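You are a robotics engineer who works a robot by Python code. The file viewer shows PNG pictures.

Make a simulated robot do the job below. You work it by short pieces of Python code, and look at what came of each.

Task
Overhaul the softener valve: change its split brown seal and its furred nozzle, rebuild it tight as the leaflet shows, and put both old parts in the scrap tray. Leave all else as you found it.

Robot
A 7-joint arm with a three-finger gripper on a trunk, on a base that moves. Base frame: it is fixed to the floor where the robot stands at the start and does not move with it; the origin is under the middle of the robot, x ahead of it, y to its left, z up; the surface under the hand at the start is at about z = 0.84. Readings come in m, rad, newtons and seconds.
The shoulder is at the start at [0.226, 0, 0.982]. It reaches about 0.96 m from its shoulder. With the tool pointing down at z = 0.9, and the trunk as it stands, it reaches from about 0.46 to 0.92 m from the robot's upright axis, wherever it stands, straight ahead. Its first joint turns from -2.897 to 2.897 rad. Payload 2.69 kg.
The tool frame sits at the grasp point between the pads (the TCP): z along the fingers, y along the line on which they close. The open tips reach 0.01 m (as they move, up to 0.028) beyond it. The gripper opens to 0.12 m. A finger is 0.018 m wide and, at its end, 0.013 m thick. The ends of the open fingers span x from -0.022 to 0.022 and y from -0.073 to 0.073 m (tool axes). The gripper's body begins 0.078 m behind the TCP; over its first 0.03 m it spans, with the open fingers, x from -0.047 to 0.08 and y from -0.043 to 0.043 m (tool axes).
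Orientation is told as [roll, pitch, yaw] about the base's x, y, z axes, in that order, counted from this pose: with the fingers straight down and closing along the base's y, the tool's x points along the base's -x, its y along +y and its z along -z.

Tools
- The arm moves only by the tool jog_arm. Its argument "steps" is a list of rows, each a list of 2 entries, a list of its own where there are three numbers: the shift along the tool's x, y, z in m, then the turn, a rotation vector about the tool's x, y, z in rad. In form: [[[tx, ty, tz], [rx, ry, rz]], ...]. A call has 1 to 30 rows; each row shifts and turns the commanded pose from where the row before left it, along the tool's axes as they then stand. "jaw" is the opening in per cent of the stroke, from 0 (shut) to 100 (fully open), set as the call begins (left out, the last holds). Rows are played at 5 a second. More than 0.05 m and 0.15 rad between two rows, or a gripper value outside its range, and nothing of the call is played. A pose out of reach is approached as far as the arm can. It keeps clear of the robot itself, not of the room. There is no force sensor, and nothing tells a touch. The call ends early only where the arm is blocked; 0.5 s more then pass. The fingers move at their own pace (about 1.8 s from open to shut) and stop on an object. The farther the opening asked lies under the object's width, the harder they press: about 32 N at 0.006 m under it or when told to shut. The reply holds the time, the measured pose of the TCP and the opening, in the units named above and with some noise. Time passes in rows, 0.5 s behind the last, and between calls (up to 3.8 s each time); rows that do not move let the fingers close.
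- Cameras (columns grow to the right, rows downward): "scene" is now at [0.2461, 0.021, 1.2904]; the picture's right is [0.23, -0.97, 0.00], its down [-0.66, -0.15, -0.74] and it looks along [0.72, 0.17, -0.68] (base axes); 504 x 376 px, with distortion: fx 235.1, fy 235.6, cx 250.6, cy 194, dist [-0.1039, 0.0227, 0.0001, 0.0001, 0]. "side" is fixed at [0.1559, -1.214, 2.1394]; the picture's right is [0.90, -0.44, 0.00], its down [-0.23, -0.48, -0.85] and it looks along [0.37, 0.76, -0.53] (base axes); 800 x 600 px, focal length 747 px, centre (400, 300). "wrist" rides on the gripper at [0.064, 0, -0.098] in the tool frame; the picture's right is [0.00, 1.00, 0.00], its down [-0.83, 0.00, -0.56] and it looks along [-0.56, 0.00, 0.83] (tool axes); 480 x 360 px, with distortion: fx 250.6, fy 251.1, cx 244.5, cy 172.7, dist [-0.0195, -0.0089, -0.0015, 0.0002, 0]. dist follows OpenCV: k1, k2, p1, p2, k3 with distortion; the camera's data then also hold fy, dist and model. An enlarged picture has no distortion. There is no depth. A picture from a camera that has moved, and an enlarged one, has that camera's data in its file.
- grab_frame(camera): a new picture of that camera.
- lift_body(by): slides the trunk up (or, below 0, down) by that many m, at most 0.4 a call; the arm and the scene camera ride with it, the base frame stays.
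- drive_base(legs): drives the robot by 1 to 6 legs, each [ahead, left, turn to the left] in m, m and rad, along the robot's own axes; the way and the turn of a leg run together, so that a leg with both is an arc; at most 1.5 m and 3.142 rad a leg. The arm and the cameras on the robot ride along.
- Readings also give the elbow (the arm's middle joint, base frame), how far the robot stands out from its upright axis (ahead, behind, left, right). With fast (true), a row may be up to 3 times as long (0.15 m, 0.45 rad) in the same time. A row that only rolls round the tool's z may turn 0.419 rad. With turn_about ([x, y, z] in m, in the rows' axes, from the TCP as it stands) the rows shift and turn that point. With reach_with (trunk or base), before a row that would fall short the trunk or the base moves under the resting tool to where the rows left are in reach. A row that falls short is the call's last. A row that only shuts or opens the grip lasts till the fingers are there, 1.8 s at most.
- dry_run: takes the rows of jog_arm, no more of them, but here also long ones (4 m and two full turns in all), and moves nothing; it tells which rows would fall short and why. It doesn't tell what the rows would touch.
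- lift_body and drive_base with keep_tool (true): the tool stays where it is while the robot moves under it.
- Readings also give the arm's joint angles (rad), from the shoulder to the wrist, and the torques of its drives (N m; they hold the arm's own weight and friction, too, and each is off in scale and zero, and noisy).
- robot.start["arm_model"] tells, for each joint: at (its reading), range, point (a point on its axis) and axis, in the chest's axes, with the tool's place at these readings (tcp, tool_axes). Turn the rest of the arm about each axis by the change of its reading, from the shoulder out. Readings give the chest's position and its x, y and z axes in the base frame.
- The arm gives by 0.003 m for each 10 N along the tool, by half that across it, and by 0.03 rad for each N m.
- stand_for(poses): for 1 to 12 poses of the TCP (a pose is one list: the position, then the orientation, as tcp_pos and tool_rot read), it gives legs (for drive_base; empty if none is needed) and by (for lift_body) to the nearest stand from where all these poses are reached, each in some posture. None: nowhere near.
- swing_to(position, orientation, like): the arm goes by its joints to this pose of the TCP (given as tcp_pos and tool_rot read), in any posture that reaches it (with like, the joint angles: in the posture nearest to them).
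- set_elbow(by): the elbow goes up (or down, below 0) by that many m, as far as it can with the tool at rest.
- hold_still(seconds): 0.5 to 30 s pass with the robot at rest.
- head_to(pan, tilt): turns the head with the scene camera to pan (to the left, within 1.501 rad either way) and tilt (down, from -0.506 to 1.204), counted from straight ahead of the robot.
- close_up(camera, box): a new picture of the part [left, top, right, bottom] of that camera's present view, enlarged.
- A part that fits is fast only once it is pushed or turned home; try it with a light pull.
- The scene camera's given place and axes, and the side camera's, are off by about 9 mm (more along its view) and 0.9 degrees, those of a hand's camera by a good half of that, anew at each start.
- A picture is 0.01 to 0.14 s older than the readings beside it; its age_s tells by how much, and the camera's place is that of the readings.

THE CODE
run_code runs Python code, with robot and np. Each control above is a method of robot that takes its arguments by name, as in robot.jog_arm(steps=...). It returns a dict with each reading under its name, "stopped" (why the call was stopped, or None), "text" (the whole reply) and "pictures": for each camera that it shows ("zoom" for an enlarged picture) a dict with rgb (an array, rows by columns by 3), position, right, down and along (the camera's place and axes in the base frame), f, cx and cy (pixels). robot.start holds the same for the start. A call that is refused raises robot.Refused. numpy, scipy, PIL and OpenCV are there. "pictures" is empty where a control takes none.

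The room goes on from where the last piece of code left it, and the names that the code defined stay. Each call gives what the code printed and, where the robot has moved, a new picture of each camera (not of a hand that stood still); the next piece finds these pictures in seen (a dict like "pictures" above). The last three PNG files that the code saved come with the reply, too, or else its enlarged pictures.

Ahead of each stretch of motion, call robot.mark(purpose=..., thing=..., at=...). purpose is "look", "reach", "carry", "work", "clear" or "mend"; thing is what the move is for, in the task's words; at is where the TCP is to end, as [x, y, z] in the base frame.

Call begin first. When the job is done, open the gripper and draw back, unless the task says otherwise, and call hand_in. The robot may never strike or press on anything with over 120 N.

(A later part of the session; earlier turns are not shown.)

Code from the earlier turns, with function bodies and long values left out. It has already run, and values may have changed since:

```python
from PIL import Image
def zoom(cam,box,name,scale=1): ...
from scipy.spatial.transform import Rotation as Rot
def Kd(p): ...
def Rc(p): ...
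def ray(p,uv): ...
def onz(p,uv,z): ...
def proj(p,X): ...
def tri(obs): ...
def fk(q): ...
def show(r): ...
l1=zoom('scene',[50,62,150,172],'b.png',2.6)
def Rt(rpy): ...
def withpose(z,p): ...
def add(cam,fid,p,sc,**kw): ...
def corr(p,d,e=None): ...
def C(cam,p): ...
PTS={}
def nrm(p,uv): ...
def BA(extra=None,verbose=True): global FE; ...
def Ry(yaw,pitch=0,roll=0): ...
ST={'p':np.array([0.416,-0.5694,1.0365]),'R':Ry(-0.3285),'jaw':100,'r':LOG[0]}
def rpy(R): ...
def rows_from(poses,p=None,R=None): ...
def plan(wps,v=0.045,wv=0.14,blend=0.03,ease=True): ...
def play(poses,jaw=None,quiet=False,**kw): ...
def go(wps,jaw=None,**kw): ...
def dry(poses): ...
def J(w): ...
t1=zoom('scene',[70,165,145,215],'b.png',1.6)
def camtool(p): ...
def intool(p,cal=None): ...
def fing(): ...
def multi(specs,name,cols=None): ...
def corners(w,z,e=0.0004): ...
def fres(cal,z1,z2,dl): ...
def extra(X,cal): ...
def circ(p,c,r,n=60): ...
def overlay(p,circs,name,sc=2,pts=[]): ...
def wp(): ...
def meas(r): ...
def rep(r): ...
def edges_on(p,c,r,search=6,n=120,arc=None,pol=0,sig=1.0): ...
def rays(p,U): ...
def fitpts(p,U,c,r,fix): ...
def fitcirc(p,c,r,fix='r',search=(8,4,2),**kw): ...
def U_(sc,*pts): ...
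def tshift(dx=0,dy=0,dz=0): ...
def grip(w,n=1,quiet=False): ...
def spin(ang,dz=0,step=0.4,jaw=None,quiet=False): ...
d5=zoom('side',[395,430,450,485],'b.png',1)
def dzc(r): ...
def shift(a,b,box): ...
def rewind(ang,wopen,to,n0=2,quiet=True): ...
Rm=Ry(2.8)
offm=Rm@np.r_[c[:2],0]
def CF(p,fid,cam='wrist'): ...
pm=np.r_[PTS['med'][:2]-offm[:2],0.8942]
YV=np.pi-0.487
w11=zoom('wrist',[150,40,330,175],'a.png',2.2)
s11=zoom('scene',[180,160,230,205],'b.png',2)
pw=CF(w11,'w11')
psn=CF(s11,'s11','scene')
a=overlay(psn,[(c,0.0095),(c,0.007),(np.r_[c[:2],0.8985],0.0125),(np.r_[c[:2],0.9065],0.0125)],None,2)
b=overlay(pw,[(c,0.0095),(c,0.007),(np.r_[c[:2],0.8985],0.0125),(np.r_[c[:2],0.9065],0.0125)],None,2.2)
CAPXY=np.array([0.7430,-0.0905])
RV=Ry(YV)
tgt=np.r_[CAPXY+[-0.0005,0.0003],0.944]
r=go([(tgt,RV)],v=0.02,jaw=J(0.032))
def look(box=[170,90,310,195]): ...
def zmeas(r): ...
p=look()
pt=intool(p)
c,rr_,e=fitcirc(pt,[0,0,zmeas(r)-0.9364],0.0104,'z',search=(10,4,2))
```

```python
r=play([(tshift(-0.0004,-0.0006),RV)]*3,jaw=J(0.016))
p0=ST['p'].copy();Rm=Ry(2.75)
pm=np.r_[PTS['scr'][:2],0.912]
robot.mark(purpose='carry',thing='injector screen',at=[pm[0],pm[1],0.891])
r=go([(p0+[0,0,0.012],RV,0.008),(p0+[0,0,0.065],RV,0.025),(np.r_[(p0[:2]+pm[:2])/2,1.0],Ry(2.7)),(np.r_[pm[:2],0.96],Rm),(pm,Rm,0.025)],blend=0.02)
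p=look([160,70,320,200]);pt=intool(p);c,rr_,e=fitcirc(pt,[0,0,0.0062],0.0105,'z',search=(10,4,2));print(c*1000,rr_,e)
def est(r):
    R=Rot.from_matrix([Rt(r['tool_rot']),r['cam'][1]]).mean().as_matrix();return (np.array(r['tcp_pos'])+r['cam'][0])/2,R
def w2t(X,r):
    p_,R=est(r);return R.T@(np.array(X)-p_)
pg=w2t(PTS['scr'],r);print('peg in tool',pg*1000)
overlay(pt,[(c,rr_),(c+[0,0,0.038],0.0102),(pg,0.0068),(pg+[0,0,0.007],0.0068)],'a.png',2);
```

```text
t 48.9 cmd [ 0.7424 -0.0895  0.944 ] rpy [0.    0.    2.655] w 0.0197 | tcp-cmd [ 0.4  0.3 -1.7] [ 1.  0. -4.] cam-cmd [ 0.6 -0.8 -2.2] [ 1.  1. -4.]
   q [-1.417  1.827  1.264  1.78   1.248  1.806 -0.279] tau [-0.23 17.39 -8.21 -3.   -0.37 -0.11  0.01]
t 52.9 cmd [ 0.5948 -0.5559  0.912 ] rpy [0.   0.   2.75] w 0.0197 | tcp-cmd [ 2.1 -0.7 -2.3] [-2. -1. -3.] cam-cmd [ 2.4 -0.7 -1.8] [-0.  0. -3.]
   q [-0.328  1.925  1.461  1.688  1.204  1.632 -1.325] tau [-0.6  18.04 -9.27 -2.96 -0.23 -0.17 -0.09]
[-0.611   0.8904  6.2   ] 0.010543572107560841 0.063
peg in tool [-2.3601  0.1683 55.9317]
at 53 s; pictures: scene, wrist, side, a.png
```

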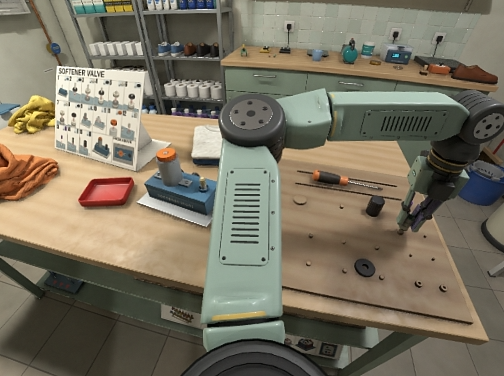

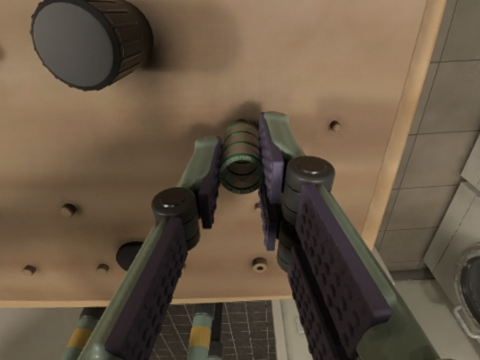

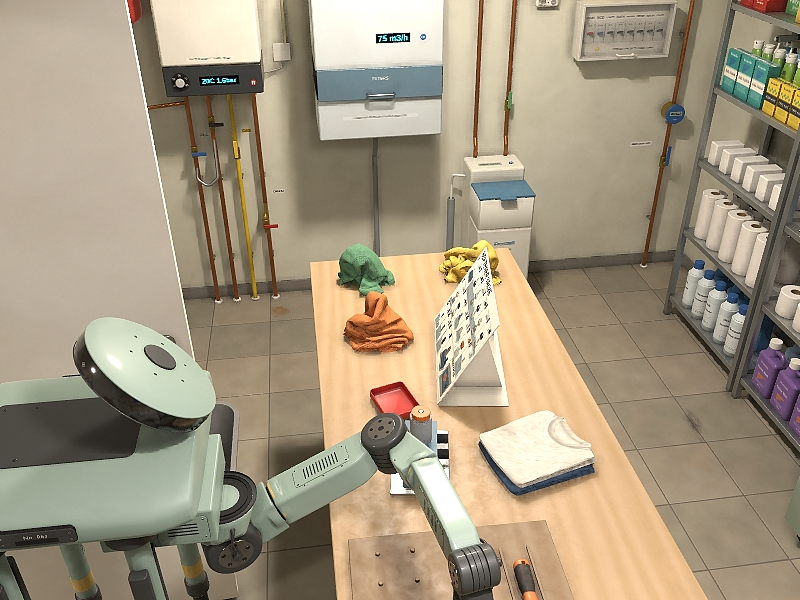

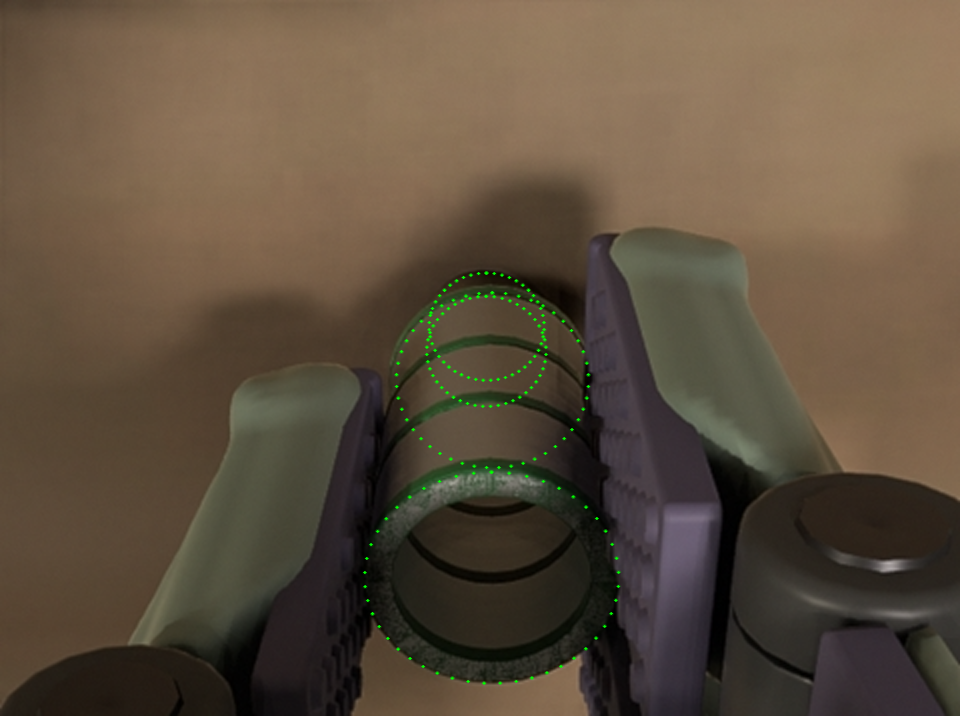

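```python
p1=tshift(-0.0019,-0.0007)
r=go([(np.r_[p1[:2],0.905],Rm),(np.r_[p1[:2],0.8925],Rm)],v=0.006,blend=0.002)
p=look([160,70,320,200]);c2,rr_,e=fitcirc(intool(p),c,0.0105,'z',search=(10,4,2));print(c2*1000,rr_,e)
assert dzc(r)<0.002 and abs(c2[0]-c[0])<0.001
SCRSET=(ST['p'].copy(),ST['R'].copy());pm=ST['p'].copy()
robot.mark(purpose='clear',thing='injector screen',at=[pm[0],pm[1],0.95])
r=grip(0.030,1,quiet=True)
tgt=np.r_[CAPXY+[-0.0005,0.0005],0.985]
robot.mark(purpose='reach',thing='furred nozzle',at=tgt.tolist())
r=go([(np.r_[pm[:2],0.955],Rm,0.03),(np.r_[(pm[:2]+CAPXY)/2,0.99],Ry(2.7)),(tgt,RV)])
w12=zoom('wrist',[150,40,330,175],'a.png',2.2)
s12=zoom('scene',[180,160,230,205],'b.png',2)
```

```text
t 54.1 cmd [ 0.5933 -0.5545  0.8925] rpy [0.   0.   2.75] w 0.0197 | tcp-cmd [ 0.1 -0.8 -0.3] [-1.  0. -3.] cam-cmd [ 1.2 -1.5  0. ] [-0.  2. -4.]
   q [-0.333  1.908  1.482  1.719  1.223  1.604 -1.339] tau [-0.1  17.66 -8.97 -3.44 -0.24 -0.09 -0.06]
[-0.6067  0.9058  6.2   ] 0.010596991217758108 0.059
t 58.1 cmd [ 0.7425 -0.09    0.985 ] rpy [0.    0.    2.655] w 0.0297 | tcp-cmd [ 0.2  1.1 -0.7] [ 0.  1. -2.] cam-cmd [ 0.9 -0.5 -0.3] [ 2.  1. -2.]
   q [-1.401  1.888  1.218  1.71   1.19   1.859 -0.26 ] tau [-0.11 17.64 -8.5  -2.75 -0.2  -0.19 -0.07]
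at 58 s; pictures: scene, wrist, side, a.png, b.png
```

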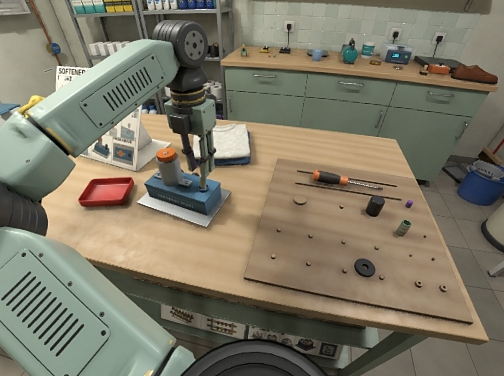

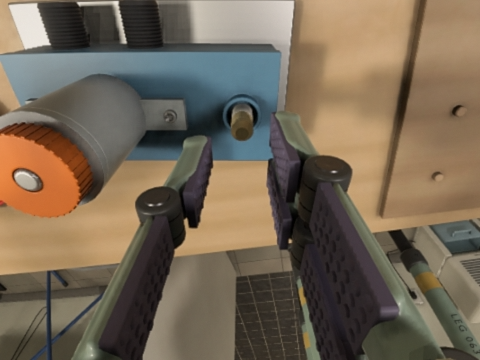

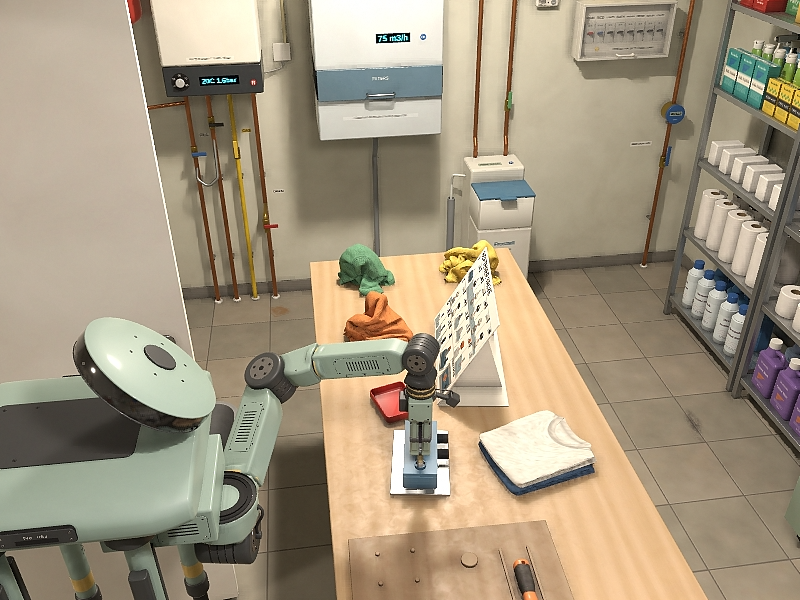

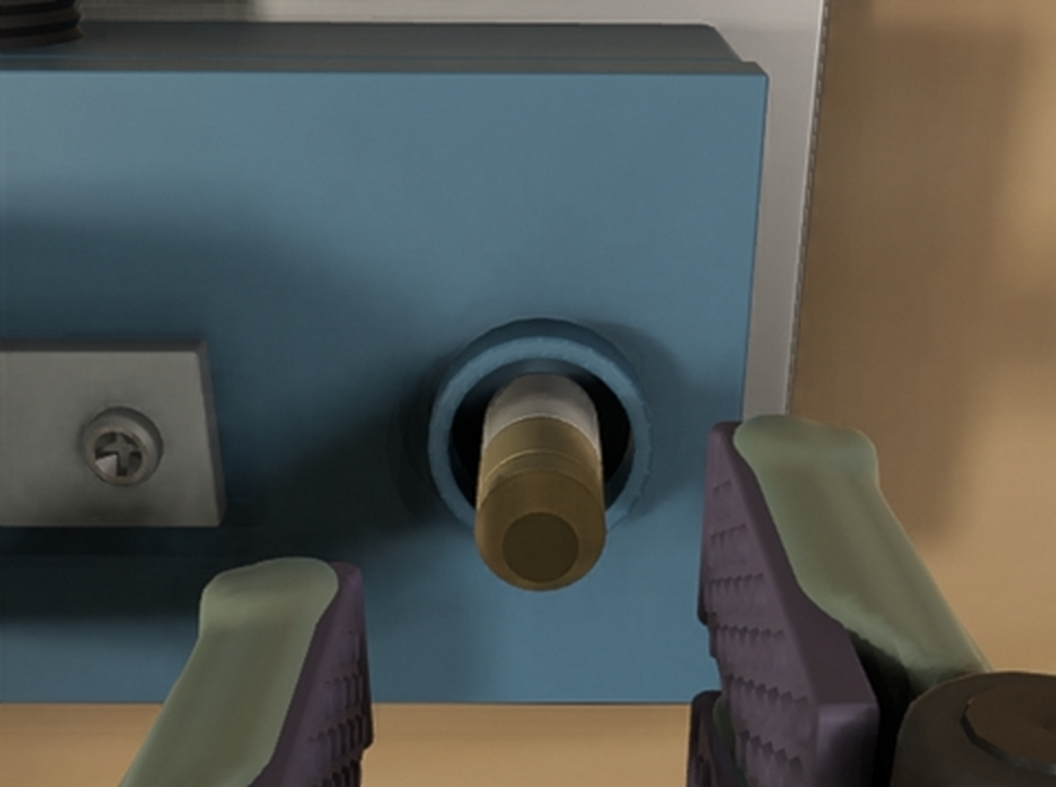

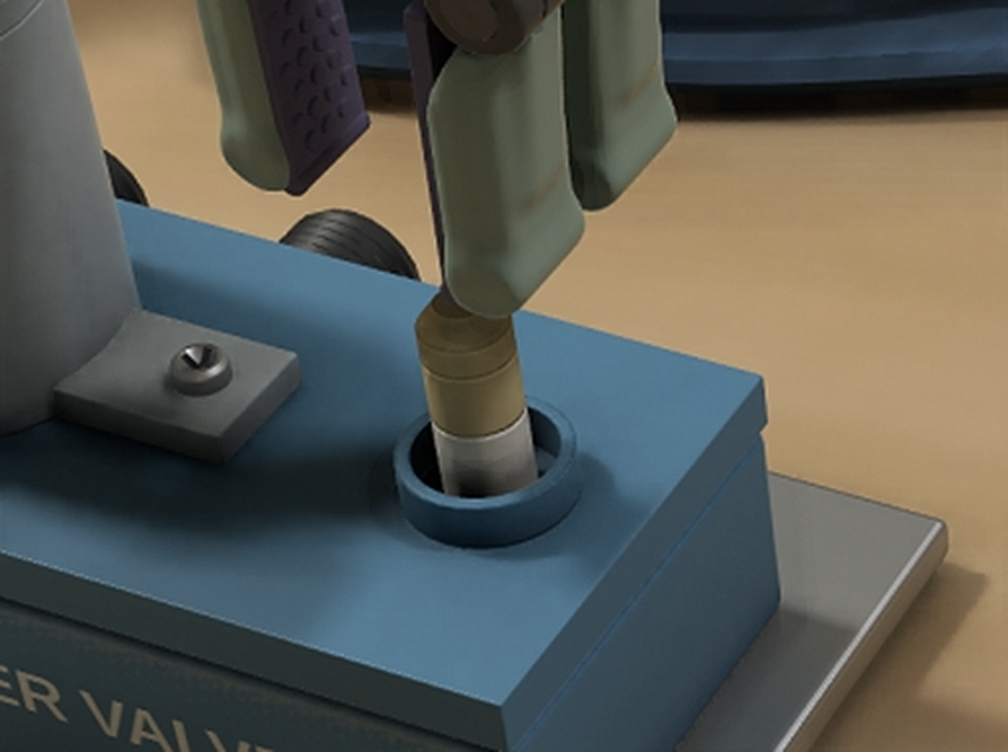

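```python
add('wrist','w12',w12,2.2,blkFR=(768,76),scA=(117,455),tabAFR=(199,351),tabANR=(218,527),nozT=(541,547))
add('scene','s12',s12,2,blkFR=(762,378),blkNR=(500,706),pltFR=(943,523),scA=(197,358),tabAFR=(295,353),tabANR=(222,437))
BA(extra,verbose=0)
pw=CF(w12,'w12');c=PTS['nozT'];print(c)
print('top',fitcirc(pw,c,0.0039,'z',search=(2,1.5)))
for z in (0.912,0.914,0.916): print(z,proj(pw,np.r_[c[:2]+0.007*np.array([0.884,-0.468]),z])*2.2,proj(CF(s12,'s12','scene'),np.r_[c[:2]+0.007*np.array([-1,-0.12]),z])*2)
ts=CF(t1,'s1','scene')
sdT=robot.close_up(camera='side',box=[360,370,500,510])['pictures']['zoom'];sdT=C('side',sdT)
for a,b in [((97,405),(146,95)),((262,190),(277,51)),((572,388),(222,200))]:
    print(tri([(ts,U_(1.6,a)[0]),(sdT,b)]))
lp=CF(l1,'s1','scene');sdL=C('side',robot.close_up(camera='side',box=[410,235,540,415])['pictures']['zoom'])
for a,b in [((1063,140),(477,302)),((247,38),(434,42)),((1003,968),(275,566))]:
    print('leaflet',tri([(lp,U_(2.6,a)[0]),(sdL,b)]))
Image.new('RGB',(8,8)).save('a.png')
```

```text
[ 0.7433 -0.0908  0.9347]
top (array([ 0.7433, -0.0907,  0.9347]), np.float64(0.003939226683593544), np.float64(0.01))
0.912 [[540.3152 406.4688]] [[483.7054 452.916 ]]
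0.914 [[540.2554 412.4811]] [[481.9003 442.5177]]
0.916 [[540.1943 418.6173]] [[480.0866 432.0701]]
(array([0.7708, 0.2553, 0.8631]), [0.0029, 0.0029])
(array([0.8612, 0.2497, 0.8669]), [0.0, 0.0])
(array([0.7674, 0.1347, 0.8648]), [0.0011, 0.0011])
leaflet (array([1.0441, 0.0714, 1.1055]), [0.0011, 0.0011])
leaflet (array([1.2353, 0.442 , 1.1054]), [0.0003, 0.0003])
leaflet (array([0.9173, 0.1436, 0.8448]), [0.001, 0.001])
at 58 s; pictures: a.png
```

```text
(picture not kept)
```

```python
tgt=np.r_[CAPXY+[0.0,0.0002],0.9475]
robot.mark(purpose='reach',thing='furred nozzle',at=tgt.tolist())
r=go([(tgt,RV)],v=0.015,jaw=J(0.024))
p=look();pt=intool(p);c,rr_,e=fitcirc(pt,[0,0,zmeas(r)-0.9347],0.00394,'z',search=(10,4,2));print(c*1000,rr_,e)
overlay(pt,[(c,rr_)],'a.png',1.5);
```

```text
t 59.3 cmd [ 0.743  -0.0903  0.9475] rpy [0.    0.    2.655] w 0.0236 | tcp-cmd [ 0.2  0.2 -0.6] [ 2. -0. -2.] cam-cmd [ 1.  -1.1  0.3] [ 2.  2. -4.]
   q [-1.414  1.841  1.265  1.772  1.237  1.806 -0.278] tau [-0.64 17.1  -8.52 -2.88 -0.33 -0.21 -0.04]
[-1.4018  0.5776 12.6363] 0.00404254290604698 0.039
at 59 s; pictures: scene, wrist, side, a.png
```

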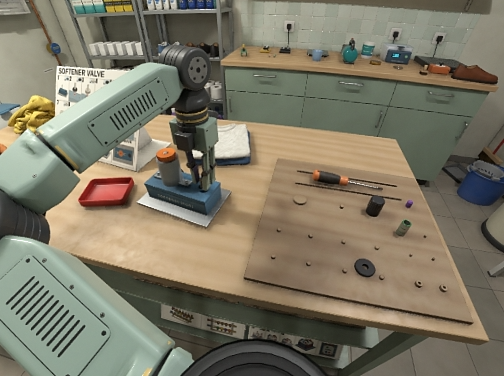

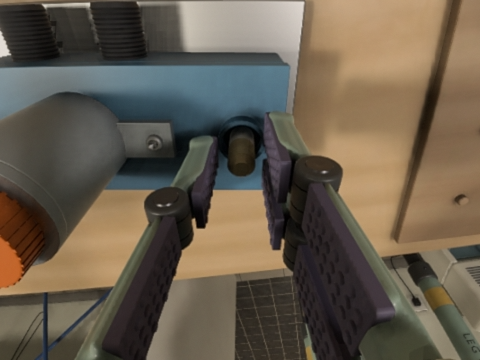

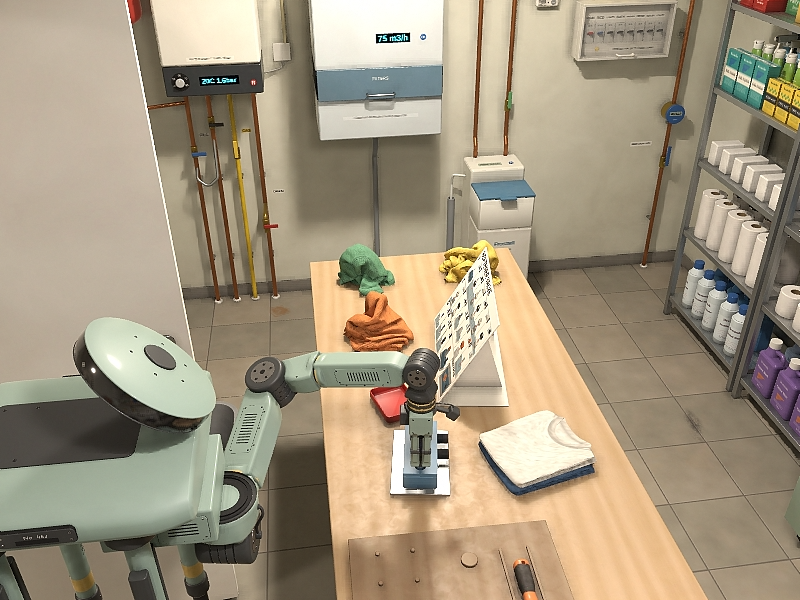

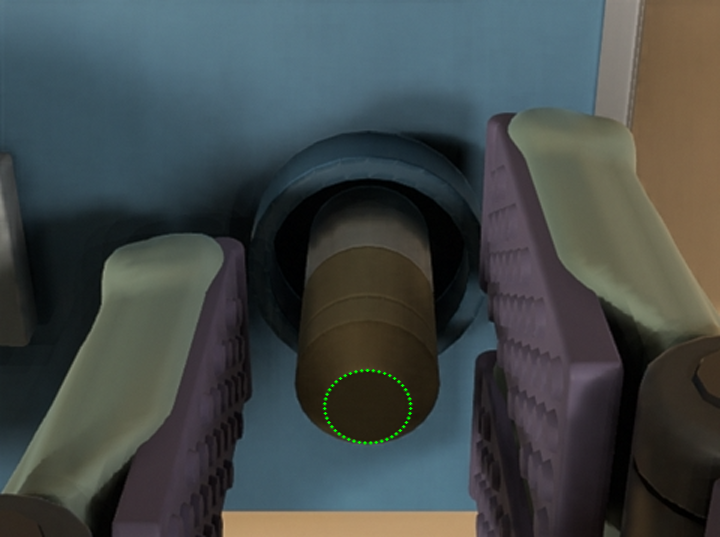

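```python
r=play([(tshift(-0.0011,0),RV)]*3,jaw=J(0.007))
NOZPICK=ST['p'].copy()
p=look();cA,rr_,e=fitcirc(intool(p),c,0.004,'z',search=(10,4,2));print(cA*1000,rr_,e)
robot.mark(purpose='carry',thing='furred nozzle',at=[0.812,0.172,0.877])
r=go([(ST['p']+[0,0,0.010],RV,0.005),(ST['p']+[0,0,0.035],RV,0.015)],blend=0.002)
w13=zoom('wrist',[170,60,310,195],'a.png',2)
s13=zoom('scene',[180,160,230,205],'b.png',2)
```

```text
t 60.1 cmd [ 0.742  -0.0898  0.9475] rpy [0.    0.    2.655] w 0.0124 | tcp-cmd [ 0.4  0.6 -0.1] [ 2. -0. -2.] cam-cmd [ 1.8 -0.1 -0.3] [ 2.  1. -1.]
   q [-1.415  1.841  1.265  1.775  1.237  1.805 -0.279] tau [-0.01 17.09 -8.56 -2.75 -0.35 -0.15 -0.05]
[-0.8258  0.5077 12.6363] 0.004017346537300865 0.036
t 61.5 cmd [ 0.742  -0.0898  0.9825] rpy [0.    0.    2.655] w 0.0124 | tcp-cmd [ 2.5 -1.8 -0.2] [ 2. -0. -2.] cam-cmd [ 0.8 -1.8  0.1] [ 3.  2. -4.]
   q [-1.4    1.89   1.22   1.716  1.19   1.854 -0.265] tau [ 0.21 17.36 -8.24 -2.75 -0.25  0.   -0.1 ]
at 62 s; pictures: scene, wrist, side, a.png, b.png
```

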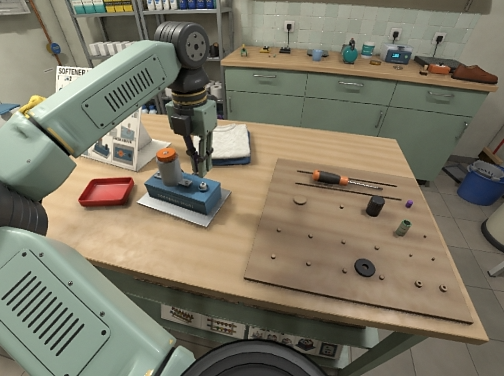

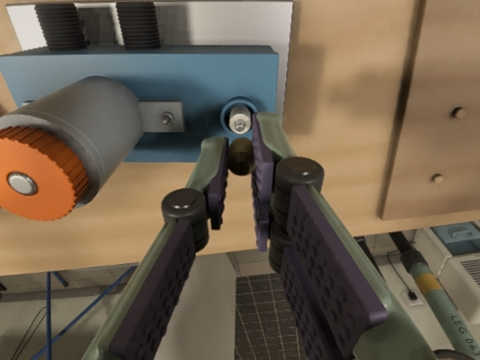

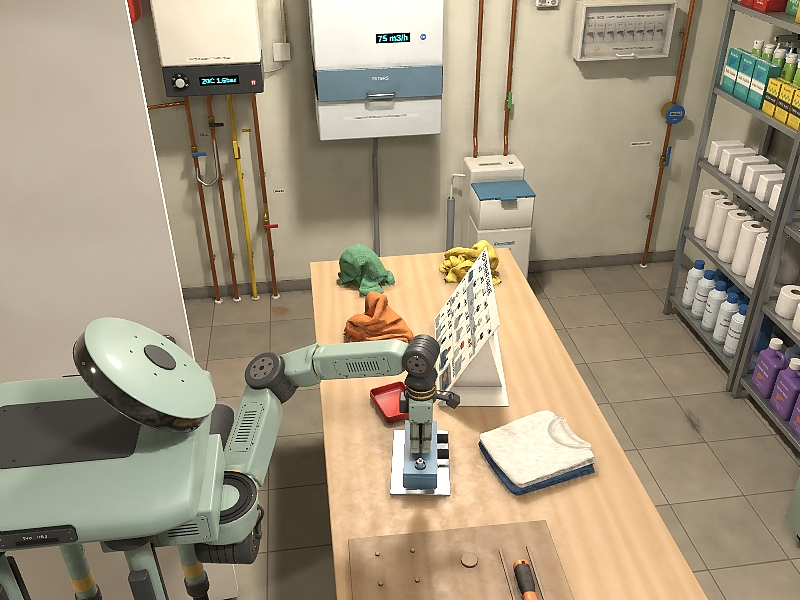

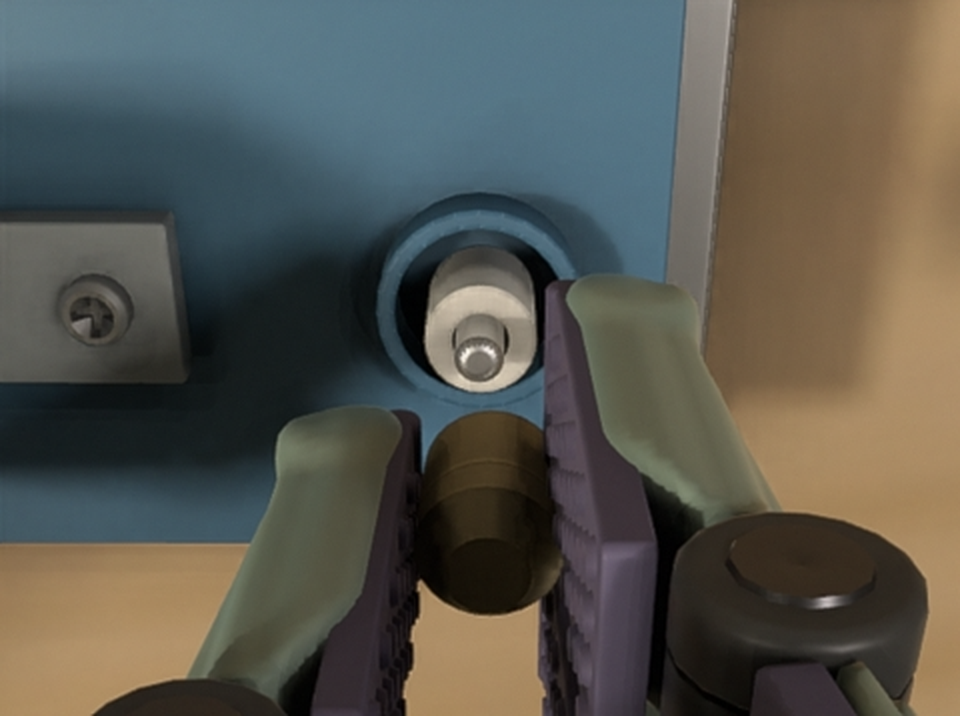

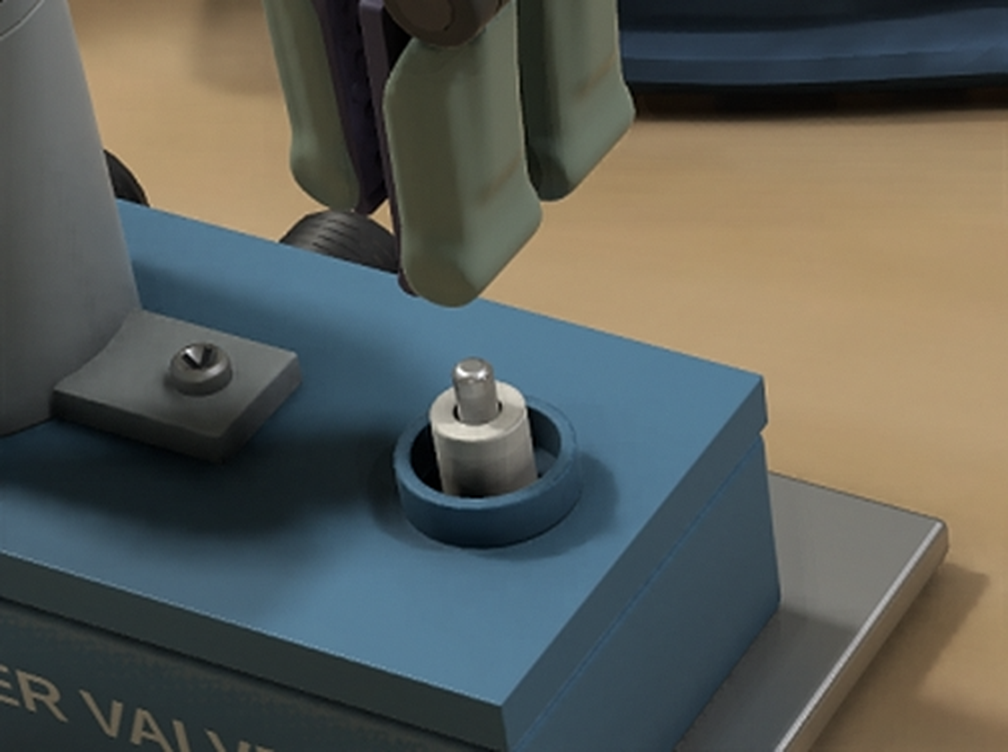

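```python
add('wrist','w13',w13,2,scA=(91,317),tabAFR=(165,223),tabANR=(181,383),pin=(478,360))
add('scene','s13',s13,2,blkFR=(762,377),blkNR=(500,706),pltFR=(943,523),scA=(197,358),tabAFR=(295,353),tabANR=(222,437),pin=(472,365))
Rtr=Ry(1.35)
ps=plan([(np.array([0.735,-0.075,1.02]),Ry(2.5)),(np.array([0.728,0.035,1.025]),Ry(2.05)),(np.array([0.812,0.172,0.96]),Ry(1.45)),(np.array([0.812,0.172,0.895]),Rtr,0.03),(np.array([0.812,0.172,0.8775]),Rtr,0.01)])
print(len(ps));dry(ps);r=play(ps)
w14=zoom('wrist',[100,20,380,230],'a.png',1.6)
```

```text
14
every row is in reach
t 64.7 cmd [0.812  0.172  0.8775] rpy [0.   0.   1.35] w 0.0124 | tcp-cmd [ 1.7 -0.2  1.1] [ 3.  2. -1.] cam-cmd [ 1.6 -0.4  0.3] [ 2.  3. -0.]
   q [-1.47   1.728  1.433  1.15   1.484  1.763  1.765] tau [-0.06 23.34 -8.33 -0.68 -0.36  0.01 -0.01]
at 65 s; pictures: scene, wrist, side, a.png
```

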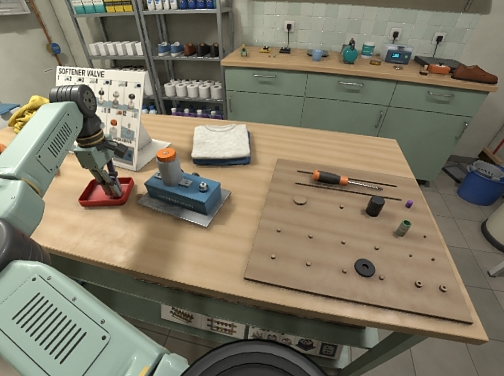

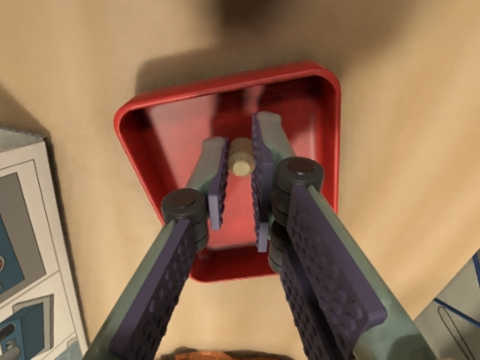

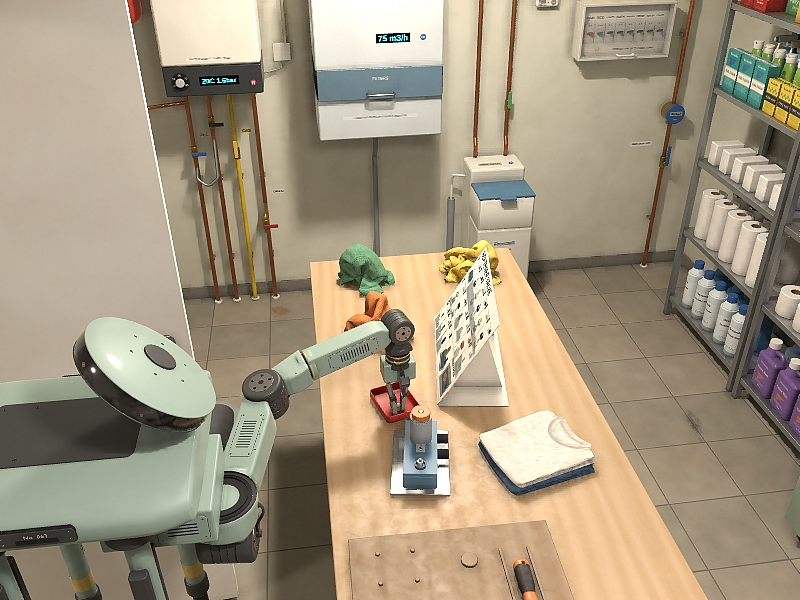

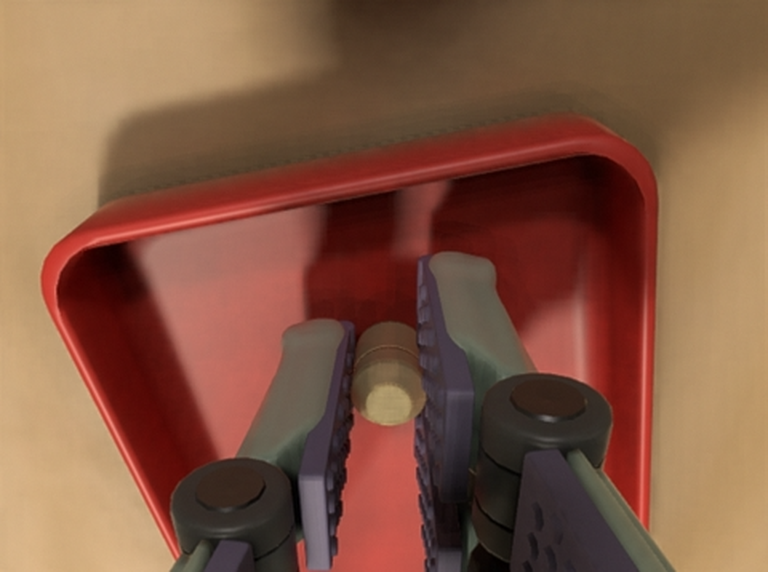

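```python
r=go([(np.array([0.812,0.172,0.8755]),Rtr)],v=0.003)
robot.mark(purpose='clear',thing='furred nozzle',at=[0.812,0.172,0.95])
r=grip(0.024,1,quiet=True)
RODXY=PTS['rod'][:2].copy()
tgt=np.r_[RODXY,1.035]
robot.mark(purpose='reach',thing='orange nut',at=tgt.tolist())
ps=plan([(np.array([0.812,0.172,0.93]),Rtr,0.03),(np.array([0.805,0.12,1.035]),Ry(0.5)),(tgt+[0,0,0.005],Ry(-0.15)),(tgt,Ry(-0.2))])
r=play(ps[:2],quiet=True);r=play(ps[2:],jaw=J(0.058))
w15=zoom('wrist',[90,10,400,240],'a.png',2.2)
s15=zoom('scene',[140,130,200,190],'b.png',2)
```

```text
t 65.2 cmd [0.812  0.172  0.8755] rpy [0.   0.   1.35] w 0.0124 | tcp-cmd [ 2.  -1.1  0.9] [2. 3. 1.] cam-cmd [ 2.7 -1.7  0.1] [ 0.  4. -1.]
   q [-1.466  1.724  1.435  1.147  1.485  1.761  1.765] tau [-0.01 23.86 -7.51 -1.   -0.11 -0.06 -0.01]
t 69.7 cmd [ 0.7879 -0.0069  1.035 ] rpy [ 0.   0.  -0.2] w 0.0574 | tcp-cmd [ 2.5 -1.5  0.6] [-2.  2. -2.] cam-cmd [ 3.2 -1.3 -0.6] [-1.  2. -5.]
   q [-1.34   1.901  1.185  1.351  1.304  2.004  2.882] tau [ 0.27 20.39 -7.62 -1.98 -0.36  0.   -0.03]
at 70 s; pictures: scene, wrist, side, a.png, b.png
```

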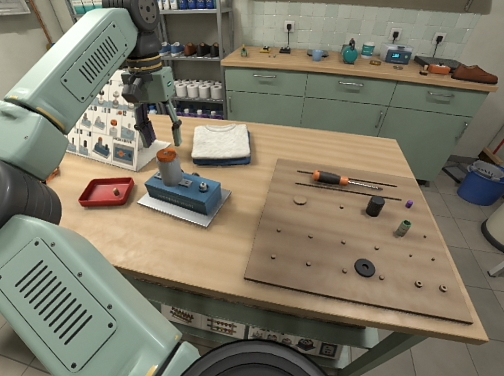

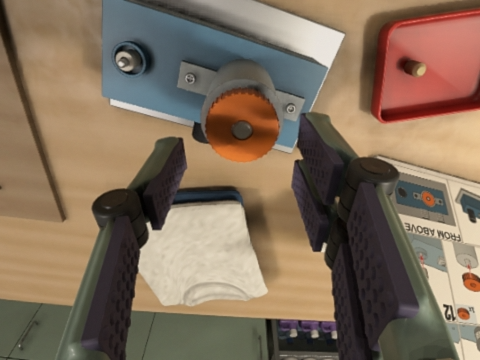

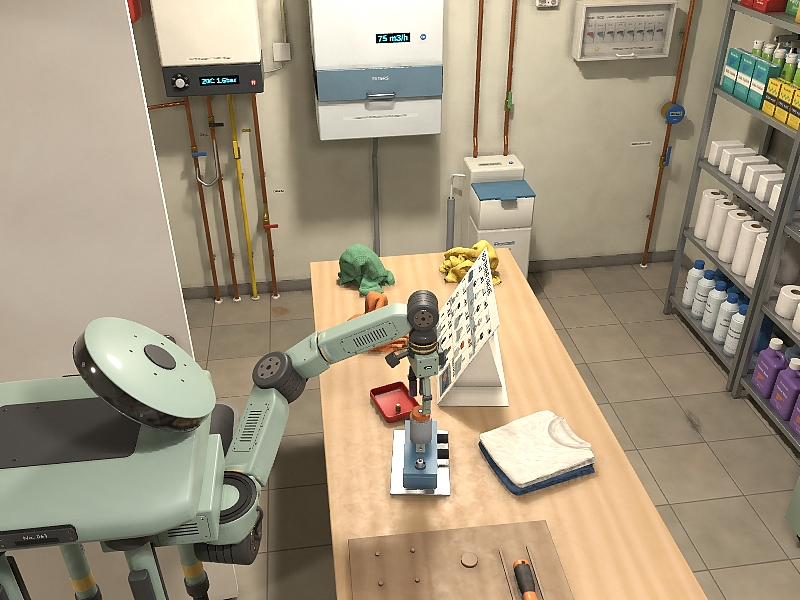

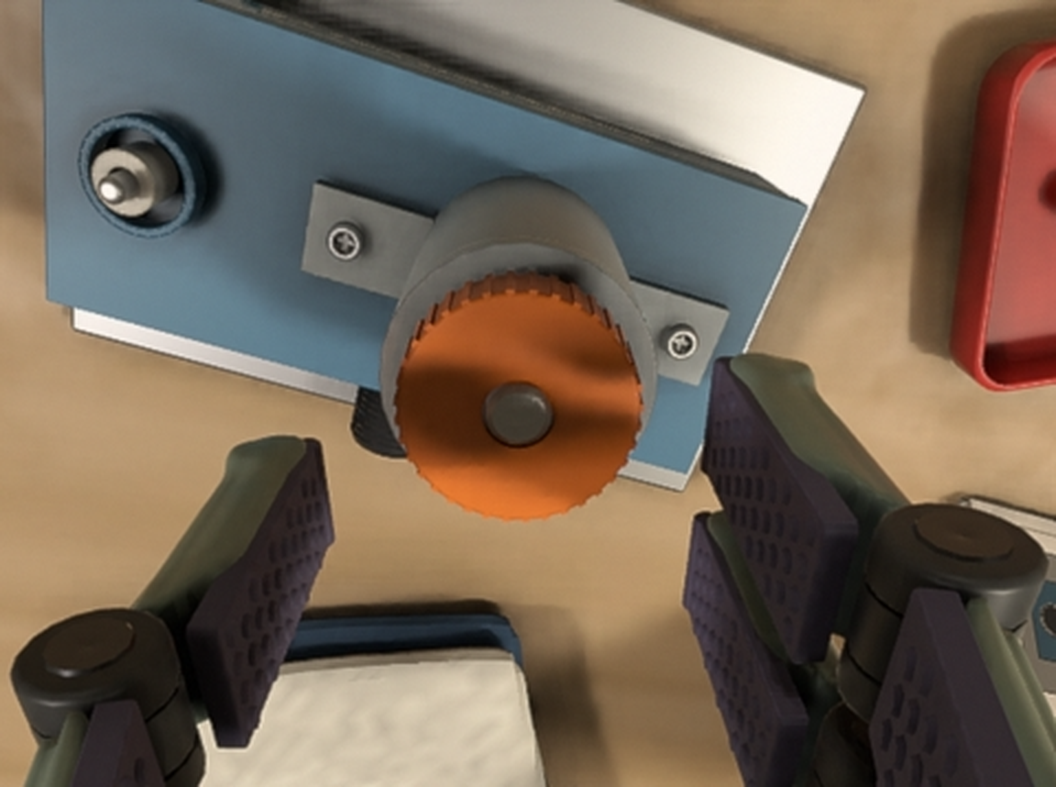

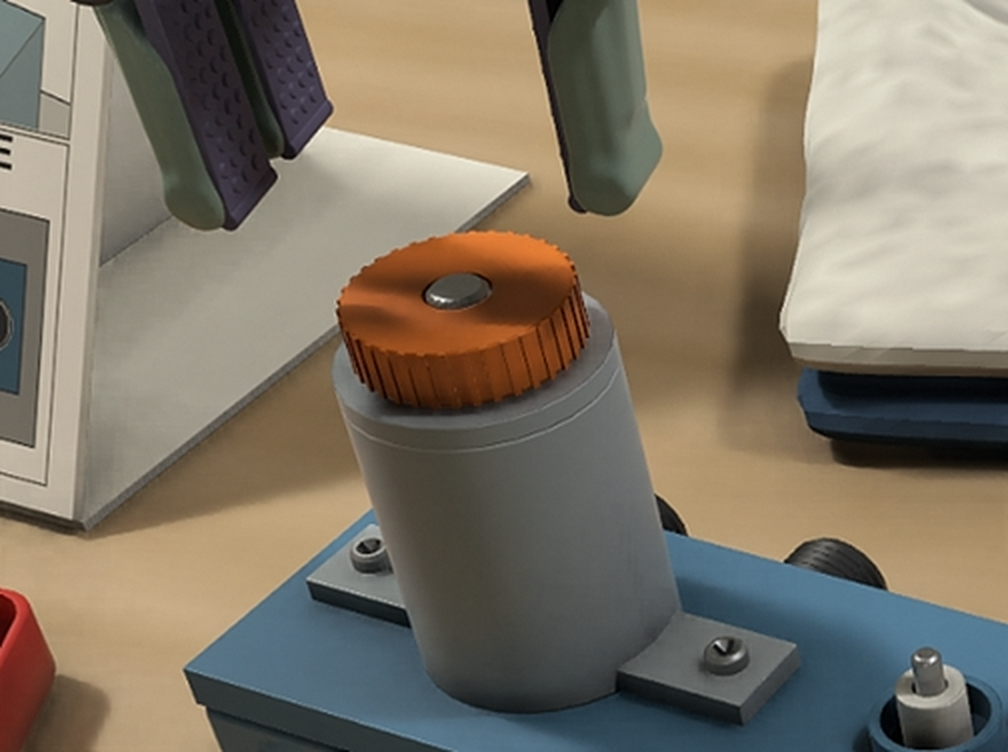

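```python
add('wrist','w15',w15,2.2,blkFR=(47,299),blkNL=(807,206),pltNL=(864,92),scA=(344,242),scB=(682,344),tabANR=(315,183),tabAFR=(301,269),tabBNL=(728,308),rod=(519,416),pin=(110,190))
add('scene','s15',s15,2,blkNL=(184,669),scA=(724,647),scB=(366,546),tabANR=(742,706),tabAFR=(797,644),tabBNL=(306,580),rod=(458,288),pin=(926,655))
BA(extra,verbose=1)
for n in('cap','pin','scA','scB','rod','tabANR','tabAFR','tabBNL','blkNR','blkNL','blkFR'): print(n,PTS[n])
pw=CF(w15,'w15');psn=CF(s15,'s15','scene');rd=PTS['rod']
cs=[(np.r_[rd[:2],0.9835],0.022),(np.r_[rd[:2],0.9715],0.022),(np.r_[rd[:2],0.9715],0.026),(np.r_[rd[:2],0.8985],0.026)]
a=overlay(psn,cs,None,2);b=overlay(pw,cs,None,2.2)
Image.fromarray(np.hstack([a[200:730,300:720],b[100:630,330:720]])).resize((1296,848)).save('a.png')
scrA0,scrB0=multi([('wrist',[170,63,210,93],1.5),('wrist',[271,93,311,123],1.5)],'b.png')
```

```text
wrist [ 1.373  -4.666   8.2278 10.361   4.3716  5.124 ] +- [0.3 0.3 0.3 1.7 1.5 1.3]
scene [12.2146 12.4835 -4.0571  6.2073  5.1348 -0.1375] +- [1.1 1.4 0.8 2.4 1.8 1.5]
side [-5.907   4.5751 -6.872   5.9853 -1.977   8.3879] +- [4.1 4.  2.9 2.1 2.1 2.3]
rms px 0.45055642957216513 []
cap [ 0.743  -0.0909  0.9445]
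pin [ 0.7434 -0.0909  0.9227]
scA [ 0.7668 -0.0467  0.9087]
scB [0.8089 0.0329 0.909 ]
rod [ 0.7883 -0.0069  0.9842]
tabANR [ 0.7527 -0.0505  0.9047]
tabAFR [ 0.7718 -0.0605  0.9044]
tabBNL [0.803  0.0457 0.9056]
blkNR [ 0.6968 -0.0939  0.8984]
blkNL [0.7836 0.0687 0.8985]
blkFR [ 0.7666 -0.1312  0.8984]
at 70 s; pictures: a.png, b.png
```

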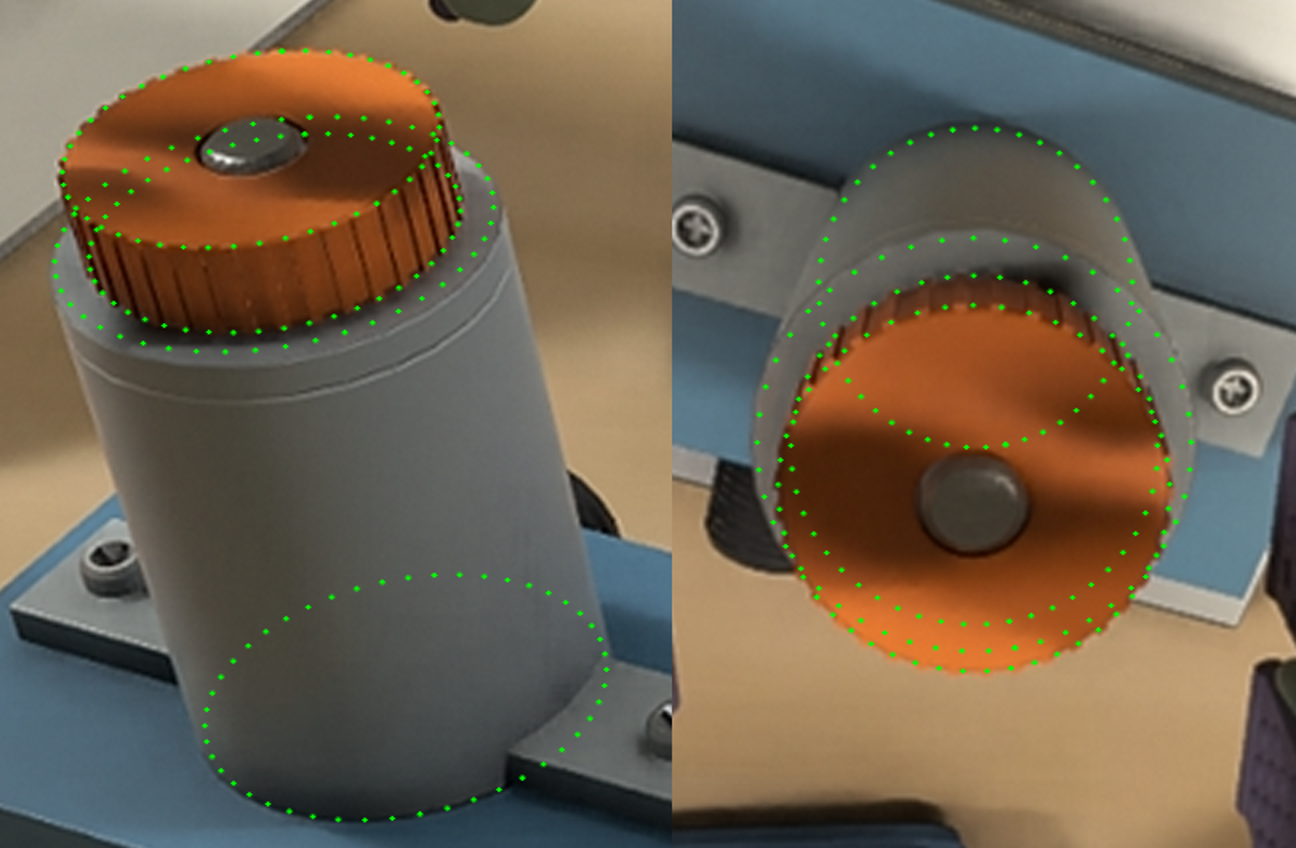

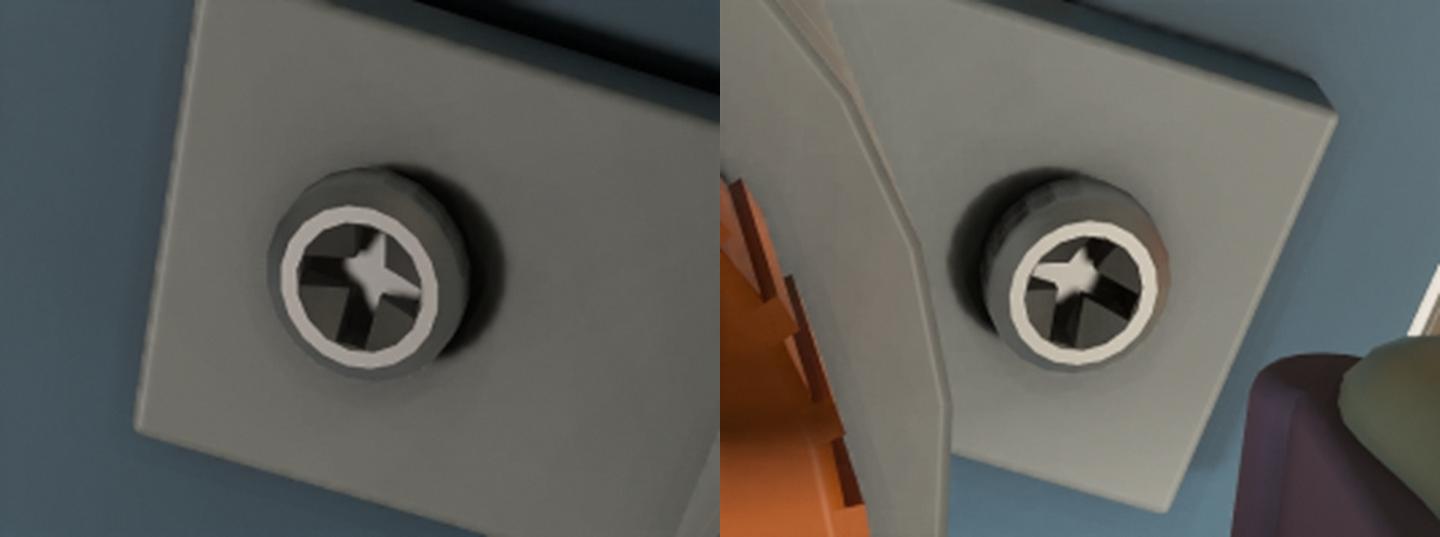

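```python
RODXY=PTS['rod'][:2].copy()
r=go([(np.r_[RODXY+[-0.001,0.0005],1.0003],Ry(-0.2))],v=0.015)
def fit_rod_nut(r,ztop):
    p=look([140,70,345,225]);pt=intool(p);c0=w2t(np.r_[RODXY,ztop],r)
    c,rr_,e=fitcirc(pt,c0,0.0061,'z',search=(8,4,2));return pt,c,rr_,e
pt,c,rr_,e=fit_rod_nut(r,0.9835);print(c*1000,rr_,e)
overlay(pt,[(c,rr_),(c,0.022)],'a.png',1.6);
```

```text
t 70.8 cmd [ 0.7873 -0.0064  1.0003] rpy [ 0.   0.  -0.2] w 0.0574 | tcp-cmd [ 2.  -1.3  0.1] [-2.  2.  0.] cam-cmd [2.4 0.6 0.4] [-1.  0. -3.]
   q [-1.391  1.899  1.262  1.433  1.269  1.908  2.871] tau [ 0.11 19.22 -8.1  -2.27 -0.2  -0.14 -0.11]
[ 0.871   0.1296 17.0408] 0.006226599293698767 0.073
at 71 s; pictures: scene, wrist, side, a.png
```

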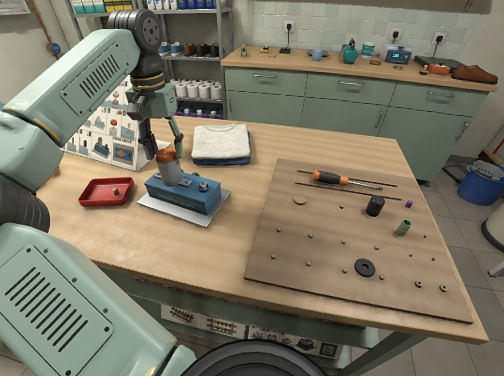

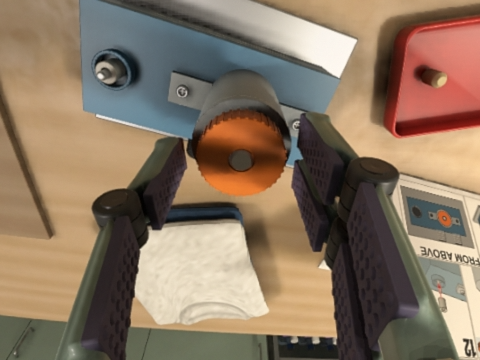

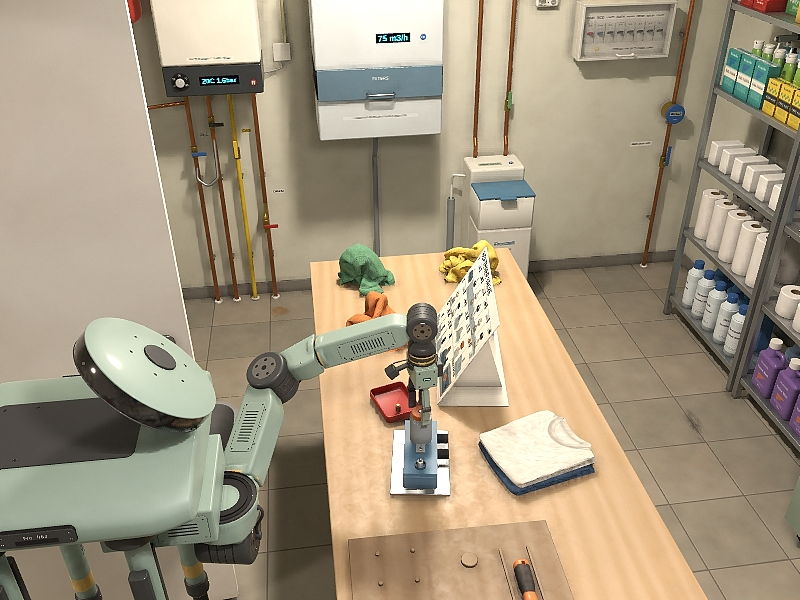

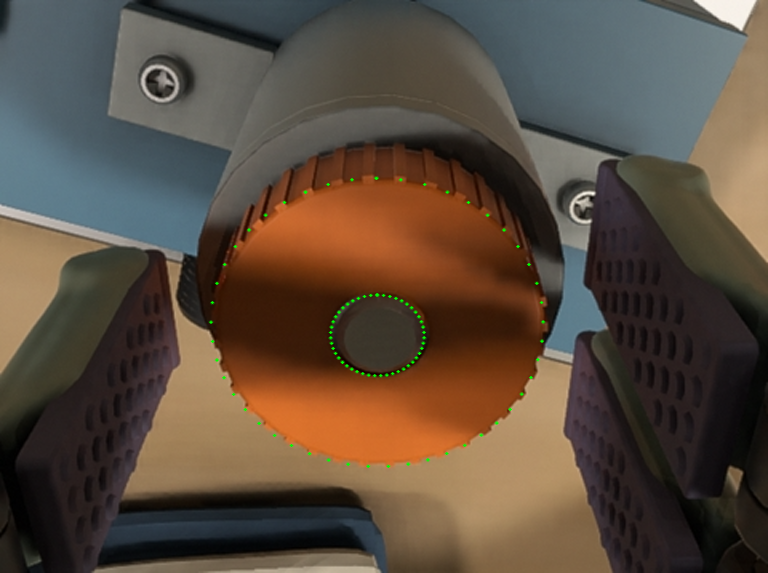

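```python
robot.mark(purpose='work',thing='orange nut (unscrew)',at=ST['p'].tolist())
def sidev(): return robot.close_up(camera='side',box=[395,430,450,485])['pictures']['zoom']
def vshift(): return np.round(shift(d5,sidev(),(40,450,720,600))*0.21,2)
print(vshift())
r=play([(tshift(0.0006,0),ST['R'])]*4,jaw=J(0.036))
r=spin(1.0,dz=0.0004,step=0.2);print(vshift())
assert np.abs(vshift()).max()<1.5
r=spin(4.75,dz=0.003);print(vshift())
w16=zoom('wrist',[140,70,345,225],'a.png',1.5)
d16=zoom('side',[395,385,450,440],'b.png',1)
```

```text
[-0.11  0.1 ]
t 72.4 cmd [ 0.7867 -0.0063  1.0003] rpy [ 0.   0.  -0.2] w 0.0419 | tcp-cmd [ 2.6 -1.3  0.3] [ 1.  2. -1.] cam-cmd [3.  0.6 0.5] [-0. -0. -2.]
   q [-1.391  1.899  1.262  1.431  1.271  1.908  2.869] tau [-0.51 19.28 -8.03 -2.37 -0.25 -0.1  -0.03]
t 73.9 cmd [ 0.7867 -0.0063  1.0007] rpy [0.  0.  0.8] w 0.0418 | tcp-cmd [3.8 0.1 0.1] [ 2. -7. -0.] cam-cmd [2.1 0.8 0.5] [ 4. -8. -2.]
   q [-1.415  1.97   1.339  1.436  1.199  1.831  1.897] tau [ 0.94 20.33 -8.79 -1.04 -1.87  0.55 -0.2 ]
[-0.11  0.17]
t 76.8 cmd [ 0.7867 -0.0063  1.0037] rpy [ 0.     0.    -0.733] w 0.0411 | tcp-cmd [ 4.2 -4.2  0.7] [-9. -8. -3.] cam-cmd [ 4.2 -5.3  1. ] [-9. -7. -3.]
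   q [-1.408  1.983  1.346  1.426  1.176  1.824 -2.85 ] tau [-5.55 19.61 -6.13 -4.06  0.92  2.48 -0.1 ]
[6.33 1.44]
at 77 s; pictures: scene, wrist, side, a.png, b.png
```

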